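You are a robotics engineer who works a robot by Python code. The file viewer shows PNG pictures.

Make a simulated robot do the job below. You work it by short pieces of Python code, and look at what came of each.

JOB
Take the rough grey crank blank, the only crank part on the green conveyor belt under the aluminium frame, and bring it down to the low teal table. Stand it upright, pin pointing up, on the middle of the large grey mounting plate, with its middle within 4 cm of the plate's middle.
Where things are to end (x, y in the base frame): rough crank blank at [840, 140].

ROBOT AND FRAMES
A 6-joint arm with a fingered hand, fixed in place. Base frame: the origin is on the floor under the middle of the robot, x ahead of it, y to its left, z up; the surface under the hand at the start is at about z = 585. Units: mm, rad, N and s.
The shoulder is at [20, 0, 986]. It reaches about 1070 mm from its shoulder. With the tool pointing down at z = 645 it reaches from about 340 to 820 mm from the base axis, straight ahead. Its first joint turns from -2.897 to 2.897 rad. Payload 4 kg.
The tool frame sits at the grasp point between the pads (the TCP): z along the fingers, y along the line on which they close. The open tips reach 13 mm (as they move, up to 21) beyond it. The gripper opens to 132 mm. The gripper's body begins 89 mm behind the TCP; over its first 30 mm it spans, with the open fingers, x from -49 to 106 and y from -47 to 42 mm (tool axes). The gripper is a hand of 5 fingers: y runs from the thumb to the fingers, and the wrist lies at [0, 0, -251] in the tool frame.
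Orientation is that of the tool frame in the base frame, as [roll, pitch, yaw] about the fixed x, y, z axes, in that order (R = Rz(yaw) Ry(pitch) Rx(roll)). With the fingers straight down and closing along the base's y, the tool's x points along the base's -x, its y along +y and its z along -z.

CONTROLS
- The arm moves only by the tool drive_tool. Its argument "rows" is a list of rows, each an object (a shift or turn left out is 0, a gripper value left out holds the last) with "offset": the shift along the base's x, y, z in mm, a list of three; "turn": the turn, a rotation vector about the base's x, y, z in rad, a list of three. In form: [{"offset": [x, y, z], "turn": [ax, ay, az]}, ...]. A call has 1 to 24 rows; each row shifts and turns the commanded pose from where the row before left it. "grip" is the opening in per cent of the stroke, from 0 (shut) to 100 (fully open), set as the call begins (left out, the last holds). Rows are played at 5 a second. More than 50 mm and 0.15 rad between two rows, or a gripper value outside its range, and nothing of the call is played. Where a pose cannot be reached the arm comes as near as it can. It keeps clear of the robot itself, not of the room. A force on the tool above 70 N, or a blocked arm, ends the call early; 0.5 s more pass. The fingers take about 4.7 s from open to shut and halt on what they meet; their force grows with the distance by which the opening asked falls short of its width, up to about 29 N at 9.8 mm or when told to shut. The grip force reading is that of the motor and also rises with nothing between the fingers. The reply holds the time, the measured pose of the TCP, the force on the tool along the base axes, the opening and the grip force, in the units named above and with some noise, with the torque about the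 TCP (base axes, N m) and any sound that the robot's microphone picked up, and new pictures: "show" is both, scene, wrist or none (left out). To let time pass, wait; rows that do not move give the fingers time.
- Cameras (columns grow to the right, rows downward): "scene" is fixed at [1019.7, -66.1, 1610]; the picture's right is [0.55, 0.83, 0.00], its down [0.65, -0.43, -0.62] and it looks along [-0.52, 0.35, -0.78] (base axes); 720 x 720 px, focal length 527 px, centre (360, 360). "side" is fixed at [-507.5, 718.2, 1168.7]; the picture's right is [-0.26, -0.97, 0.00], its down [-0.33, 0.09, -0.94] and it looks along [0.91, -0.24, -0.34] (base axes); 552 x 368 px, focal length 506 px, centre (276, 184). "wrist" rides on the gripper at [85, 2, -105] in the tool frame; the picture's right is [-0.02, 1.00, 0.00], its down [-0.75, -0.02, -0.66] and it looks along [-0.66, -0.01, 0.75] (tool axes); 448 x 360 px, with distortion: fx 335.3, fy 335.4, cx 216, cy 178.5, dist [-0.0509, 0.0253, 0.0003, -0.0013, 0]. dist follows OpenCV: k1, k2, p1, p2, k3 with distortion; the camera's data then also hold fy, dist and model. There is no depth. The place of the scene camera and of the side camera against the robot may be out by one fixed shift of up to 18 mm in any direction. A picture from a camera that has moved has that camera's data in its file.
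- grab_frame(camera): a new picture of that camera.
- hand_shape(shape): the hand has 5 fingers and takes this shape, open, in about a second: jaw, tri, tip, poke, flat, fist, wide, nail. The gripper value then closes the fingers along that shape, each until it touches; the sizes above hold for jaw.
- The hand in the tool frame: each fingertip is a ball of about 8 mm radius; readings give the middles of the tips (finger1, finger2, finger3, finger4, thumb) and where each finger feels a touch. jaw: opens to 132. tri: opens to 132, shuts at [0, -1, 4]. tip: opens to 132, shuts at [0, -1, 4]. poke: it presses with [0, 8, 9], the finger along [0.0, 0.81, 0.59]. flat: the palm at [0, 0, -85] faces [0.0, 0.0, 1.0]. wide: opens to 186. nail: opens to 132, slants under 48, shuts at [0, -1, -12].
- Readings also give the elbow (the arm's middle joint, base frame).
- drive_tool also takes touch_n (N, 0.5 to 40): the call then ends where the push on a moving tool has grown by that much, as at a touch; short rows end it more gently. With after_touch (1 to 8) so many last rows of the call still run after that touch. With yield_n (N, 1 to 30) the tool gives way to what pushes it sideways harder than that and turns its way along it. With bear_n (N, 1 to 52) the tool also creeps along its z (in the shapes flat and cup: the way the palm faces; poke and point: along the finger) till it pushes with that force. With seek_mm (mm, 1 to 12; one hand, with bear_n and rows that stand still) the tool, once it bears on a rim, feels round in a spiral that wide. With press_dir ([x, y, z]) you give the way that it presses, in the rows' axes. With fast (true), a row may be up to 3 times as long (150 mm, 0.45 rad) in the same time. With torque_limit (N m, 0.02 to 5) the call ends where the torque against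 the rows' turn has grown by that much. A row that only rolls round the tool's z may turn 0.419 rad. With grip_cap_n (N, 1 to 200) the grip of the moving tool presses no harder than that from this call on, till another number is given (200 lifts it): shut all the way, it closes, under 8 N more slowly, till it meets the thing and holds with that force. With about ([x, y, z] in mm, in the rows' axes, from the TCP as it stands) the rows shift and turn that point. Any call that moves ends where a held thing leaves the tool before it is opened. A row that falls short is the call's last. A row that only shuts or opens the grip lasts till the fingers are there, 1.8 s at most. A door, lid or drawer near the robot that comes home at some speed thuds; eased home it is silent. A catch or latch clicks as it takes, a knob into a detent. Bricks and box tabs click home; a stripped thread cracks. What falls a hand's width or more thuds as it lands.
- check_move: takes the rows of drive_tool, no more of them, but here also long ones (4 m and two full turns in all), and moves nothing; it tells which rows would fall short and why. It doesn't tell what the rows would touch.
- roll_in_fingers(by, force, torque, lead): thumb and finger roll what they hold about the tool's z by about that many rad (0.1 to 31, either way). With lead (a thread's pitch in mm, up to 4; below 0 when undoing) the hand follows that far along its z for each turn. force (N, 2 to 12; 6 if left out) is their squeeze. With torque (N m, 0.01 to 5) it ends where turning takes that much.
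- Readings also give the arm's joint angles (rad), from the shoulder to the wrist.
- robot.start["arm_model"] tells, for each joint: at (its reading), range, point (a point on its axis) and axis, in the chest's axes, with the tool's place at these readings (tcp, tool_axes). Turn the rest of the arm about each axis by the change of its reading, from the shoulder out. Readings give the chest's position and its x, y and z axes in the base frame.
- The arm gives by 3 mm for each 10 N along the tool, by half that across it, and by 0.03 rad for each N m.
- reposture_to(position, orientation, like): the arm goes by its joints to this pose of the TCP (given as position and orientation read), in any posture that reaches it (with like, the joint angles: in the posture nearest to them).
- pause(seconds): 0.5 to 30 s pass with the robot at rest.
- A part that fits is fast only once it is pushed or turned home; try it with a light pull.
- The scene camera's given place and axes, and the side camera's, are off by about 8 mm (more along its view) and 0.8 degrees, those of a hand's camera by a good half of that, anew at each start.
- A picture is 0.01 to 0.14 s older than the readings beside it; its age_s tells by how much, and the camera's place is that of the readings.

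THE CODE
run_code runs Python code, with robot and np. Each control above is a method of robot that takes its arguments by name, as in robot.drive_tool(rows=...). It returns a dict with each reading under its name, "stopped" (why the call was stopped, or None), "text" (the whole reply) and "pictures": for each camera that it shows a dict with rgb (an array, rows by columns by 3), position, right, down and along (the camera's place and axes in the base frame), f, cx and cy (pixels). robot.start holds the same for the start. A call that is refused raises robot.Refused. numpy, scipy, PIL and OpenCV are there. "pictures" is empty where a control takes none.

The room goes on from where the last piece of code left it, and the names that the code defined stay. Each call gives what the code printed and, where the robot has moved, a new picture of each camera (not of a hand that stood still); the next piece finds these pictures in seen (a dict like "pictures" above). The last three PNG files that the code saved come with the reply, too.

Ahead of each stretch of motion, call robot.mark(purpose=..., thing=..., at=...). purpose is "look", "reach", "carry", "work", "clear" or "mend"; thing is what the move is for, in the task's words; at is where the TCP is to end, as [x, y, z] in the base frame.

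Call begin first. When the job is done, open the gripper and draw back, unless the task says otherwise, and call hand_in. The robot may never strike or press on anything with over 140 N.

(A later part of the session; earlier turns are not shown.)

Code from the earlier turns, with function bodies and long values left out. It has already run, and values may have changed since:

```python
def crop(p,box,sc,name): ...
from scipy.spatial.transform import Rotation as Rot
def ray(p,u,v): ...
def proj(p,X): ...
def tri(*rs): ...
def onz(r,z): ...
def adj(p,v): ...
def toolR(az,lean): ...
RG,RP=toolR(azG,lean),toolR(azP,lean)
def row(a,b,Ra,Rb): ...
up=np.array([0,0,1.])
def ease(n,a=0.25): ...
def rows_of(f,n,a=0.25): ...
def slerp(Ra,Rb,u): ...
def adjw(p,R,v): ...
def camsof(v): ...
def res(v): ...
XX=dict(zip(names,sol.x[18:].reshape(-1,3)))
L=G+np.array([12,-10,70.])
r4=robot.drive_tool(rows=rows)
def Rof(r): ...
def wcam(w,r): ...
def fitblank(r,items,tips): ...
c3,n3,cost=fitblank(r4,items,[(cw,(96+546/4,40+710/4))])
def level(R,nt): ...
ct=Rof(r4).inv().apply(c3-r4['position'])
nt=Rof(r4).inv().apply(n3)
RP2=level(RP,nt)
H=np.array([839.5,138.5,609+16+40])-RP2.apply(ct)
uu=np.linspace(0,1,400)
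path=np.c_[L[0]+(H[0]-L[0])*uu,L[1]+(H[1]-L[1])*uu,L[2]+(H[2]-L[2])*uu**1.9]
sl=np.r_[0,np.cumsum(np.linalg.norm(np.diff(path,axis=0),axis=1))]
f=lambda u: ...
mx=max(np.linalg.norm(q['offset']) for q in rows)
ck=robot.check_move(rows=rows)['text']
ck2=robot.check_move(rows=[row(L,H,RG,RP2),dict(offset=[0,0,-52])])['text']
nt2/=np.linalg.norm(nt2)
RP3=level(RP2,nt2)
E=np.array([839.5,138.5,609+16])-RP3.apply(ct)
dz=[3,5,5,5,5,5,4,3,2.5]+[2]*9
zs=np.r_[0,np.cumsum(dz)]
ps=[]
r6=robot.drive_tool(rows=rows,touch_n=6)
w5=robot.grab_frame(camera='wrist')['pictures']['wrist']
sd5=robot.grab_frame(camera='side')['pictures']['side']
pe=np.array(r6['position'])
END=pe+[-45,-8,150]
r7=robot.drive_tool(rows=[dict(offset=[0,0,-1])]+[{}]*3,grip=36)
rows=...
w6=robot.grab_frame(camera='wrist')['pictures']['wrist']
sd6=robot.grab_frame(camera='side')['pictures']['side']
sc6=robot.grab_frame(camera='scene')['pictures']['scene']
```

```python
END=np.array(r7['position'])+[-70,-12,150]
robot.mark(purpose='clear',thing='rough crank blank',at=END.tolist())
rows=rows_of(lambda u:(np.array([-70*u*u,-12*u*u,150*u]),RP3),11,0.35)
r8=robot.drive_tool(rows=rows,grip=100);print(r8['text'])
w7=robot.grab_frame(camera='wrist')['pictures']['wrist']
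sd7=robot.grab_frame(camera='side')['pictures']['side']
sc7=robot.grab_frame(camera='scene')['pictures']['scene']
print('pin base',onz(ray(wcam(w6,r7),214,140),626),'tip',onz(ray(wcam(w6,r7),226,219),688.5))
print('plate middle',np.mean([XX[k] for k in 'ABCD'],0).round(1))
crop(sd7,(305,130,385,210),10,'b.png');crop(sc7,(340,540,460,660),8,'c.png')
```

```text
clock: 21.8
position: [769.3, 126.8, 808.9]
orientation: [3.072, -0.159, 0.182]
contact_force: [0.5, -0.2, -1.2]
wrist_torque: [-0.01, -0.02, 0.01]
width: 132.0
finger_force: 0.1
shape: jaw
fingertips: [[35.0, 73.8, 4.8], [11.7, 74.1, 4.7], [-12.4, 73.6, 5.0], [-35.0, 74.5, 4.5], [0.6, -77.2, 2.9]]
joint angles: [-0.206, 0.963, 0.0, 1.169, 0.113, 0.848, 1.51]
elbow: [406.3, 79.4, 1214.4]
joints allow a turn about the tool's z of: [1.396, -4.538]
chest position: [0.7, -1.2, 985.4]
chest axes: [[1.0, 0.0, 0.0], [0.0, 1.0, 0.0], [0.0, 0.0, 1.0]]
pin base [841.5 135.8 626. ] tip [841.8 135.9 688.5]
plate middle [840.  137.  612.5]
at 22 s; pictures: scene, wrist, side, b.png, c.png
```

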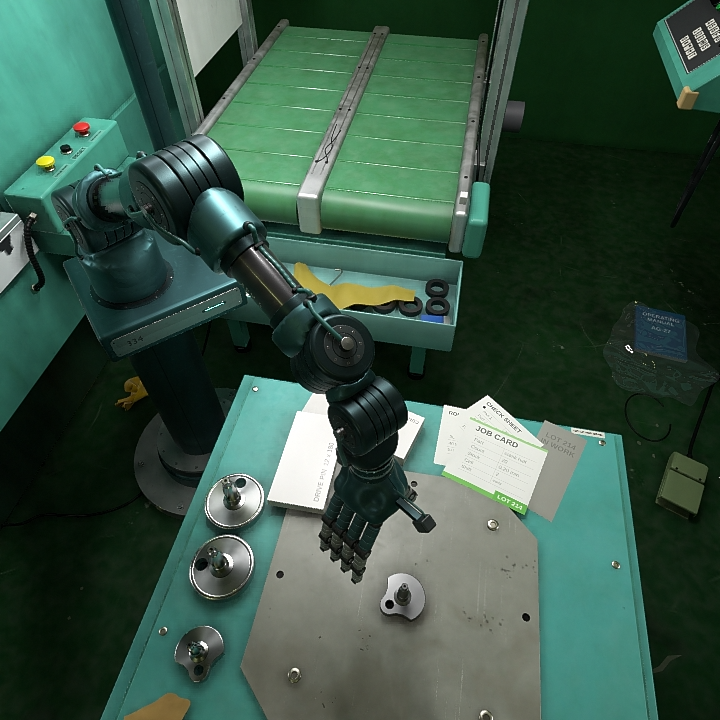

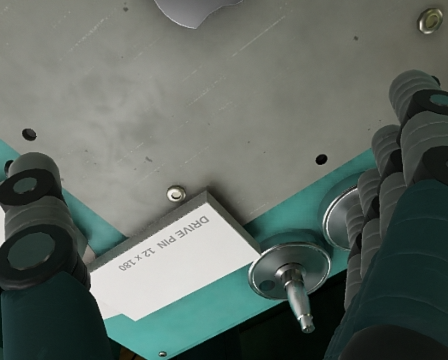

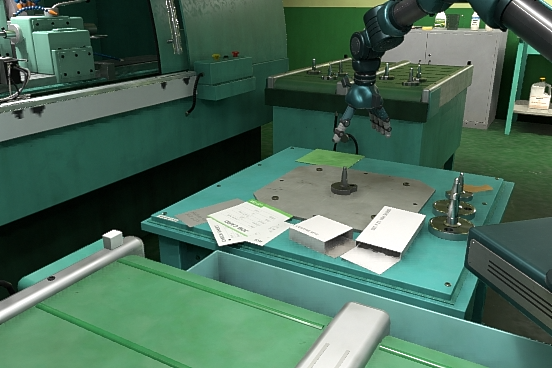

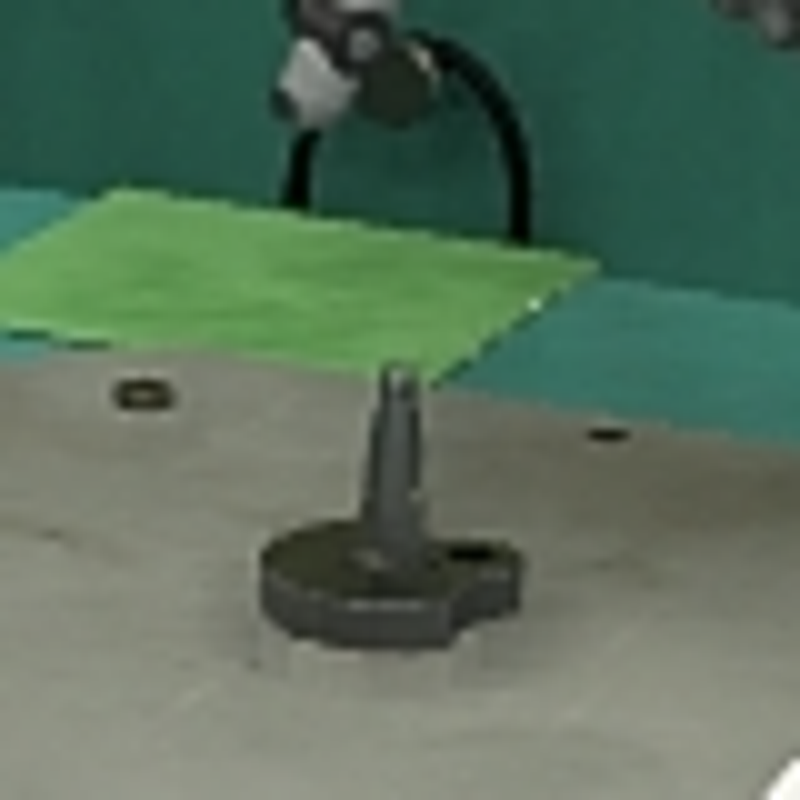

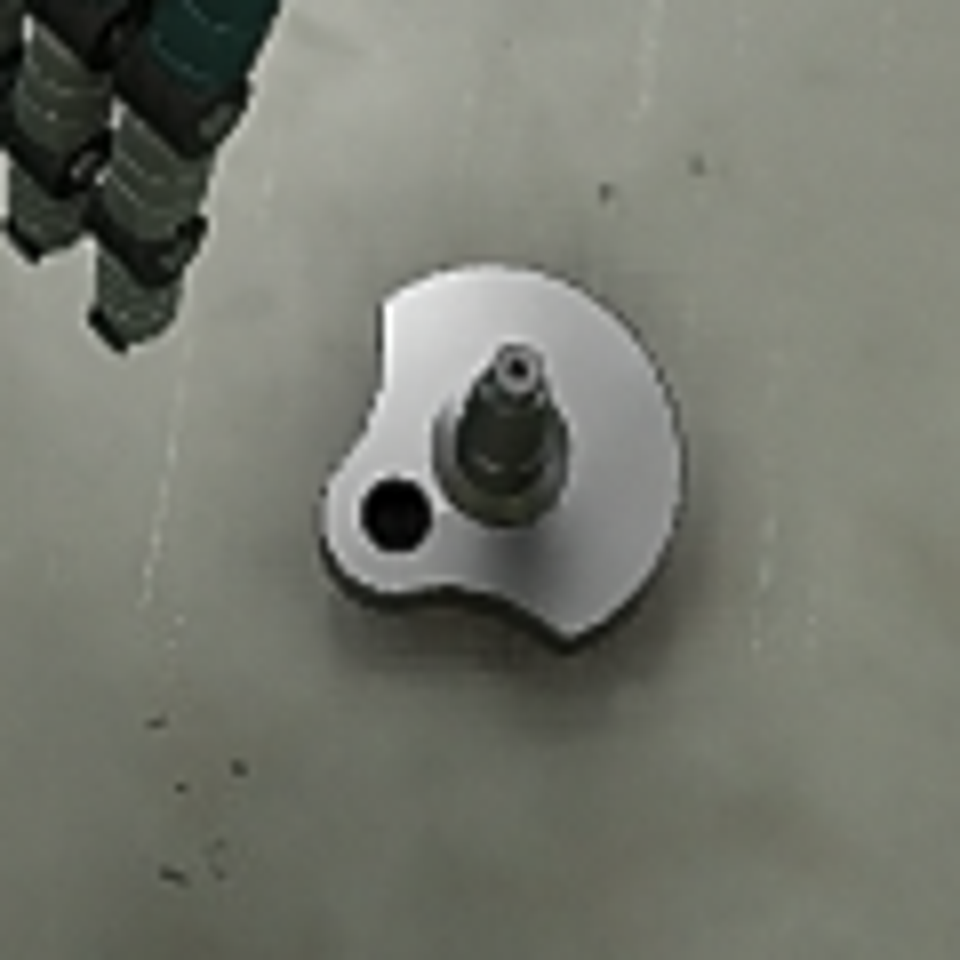

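Request:
hand_in()

```text
Handed in.
```

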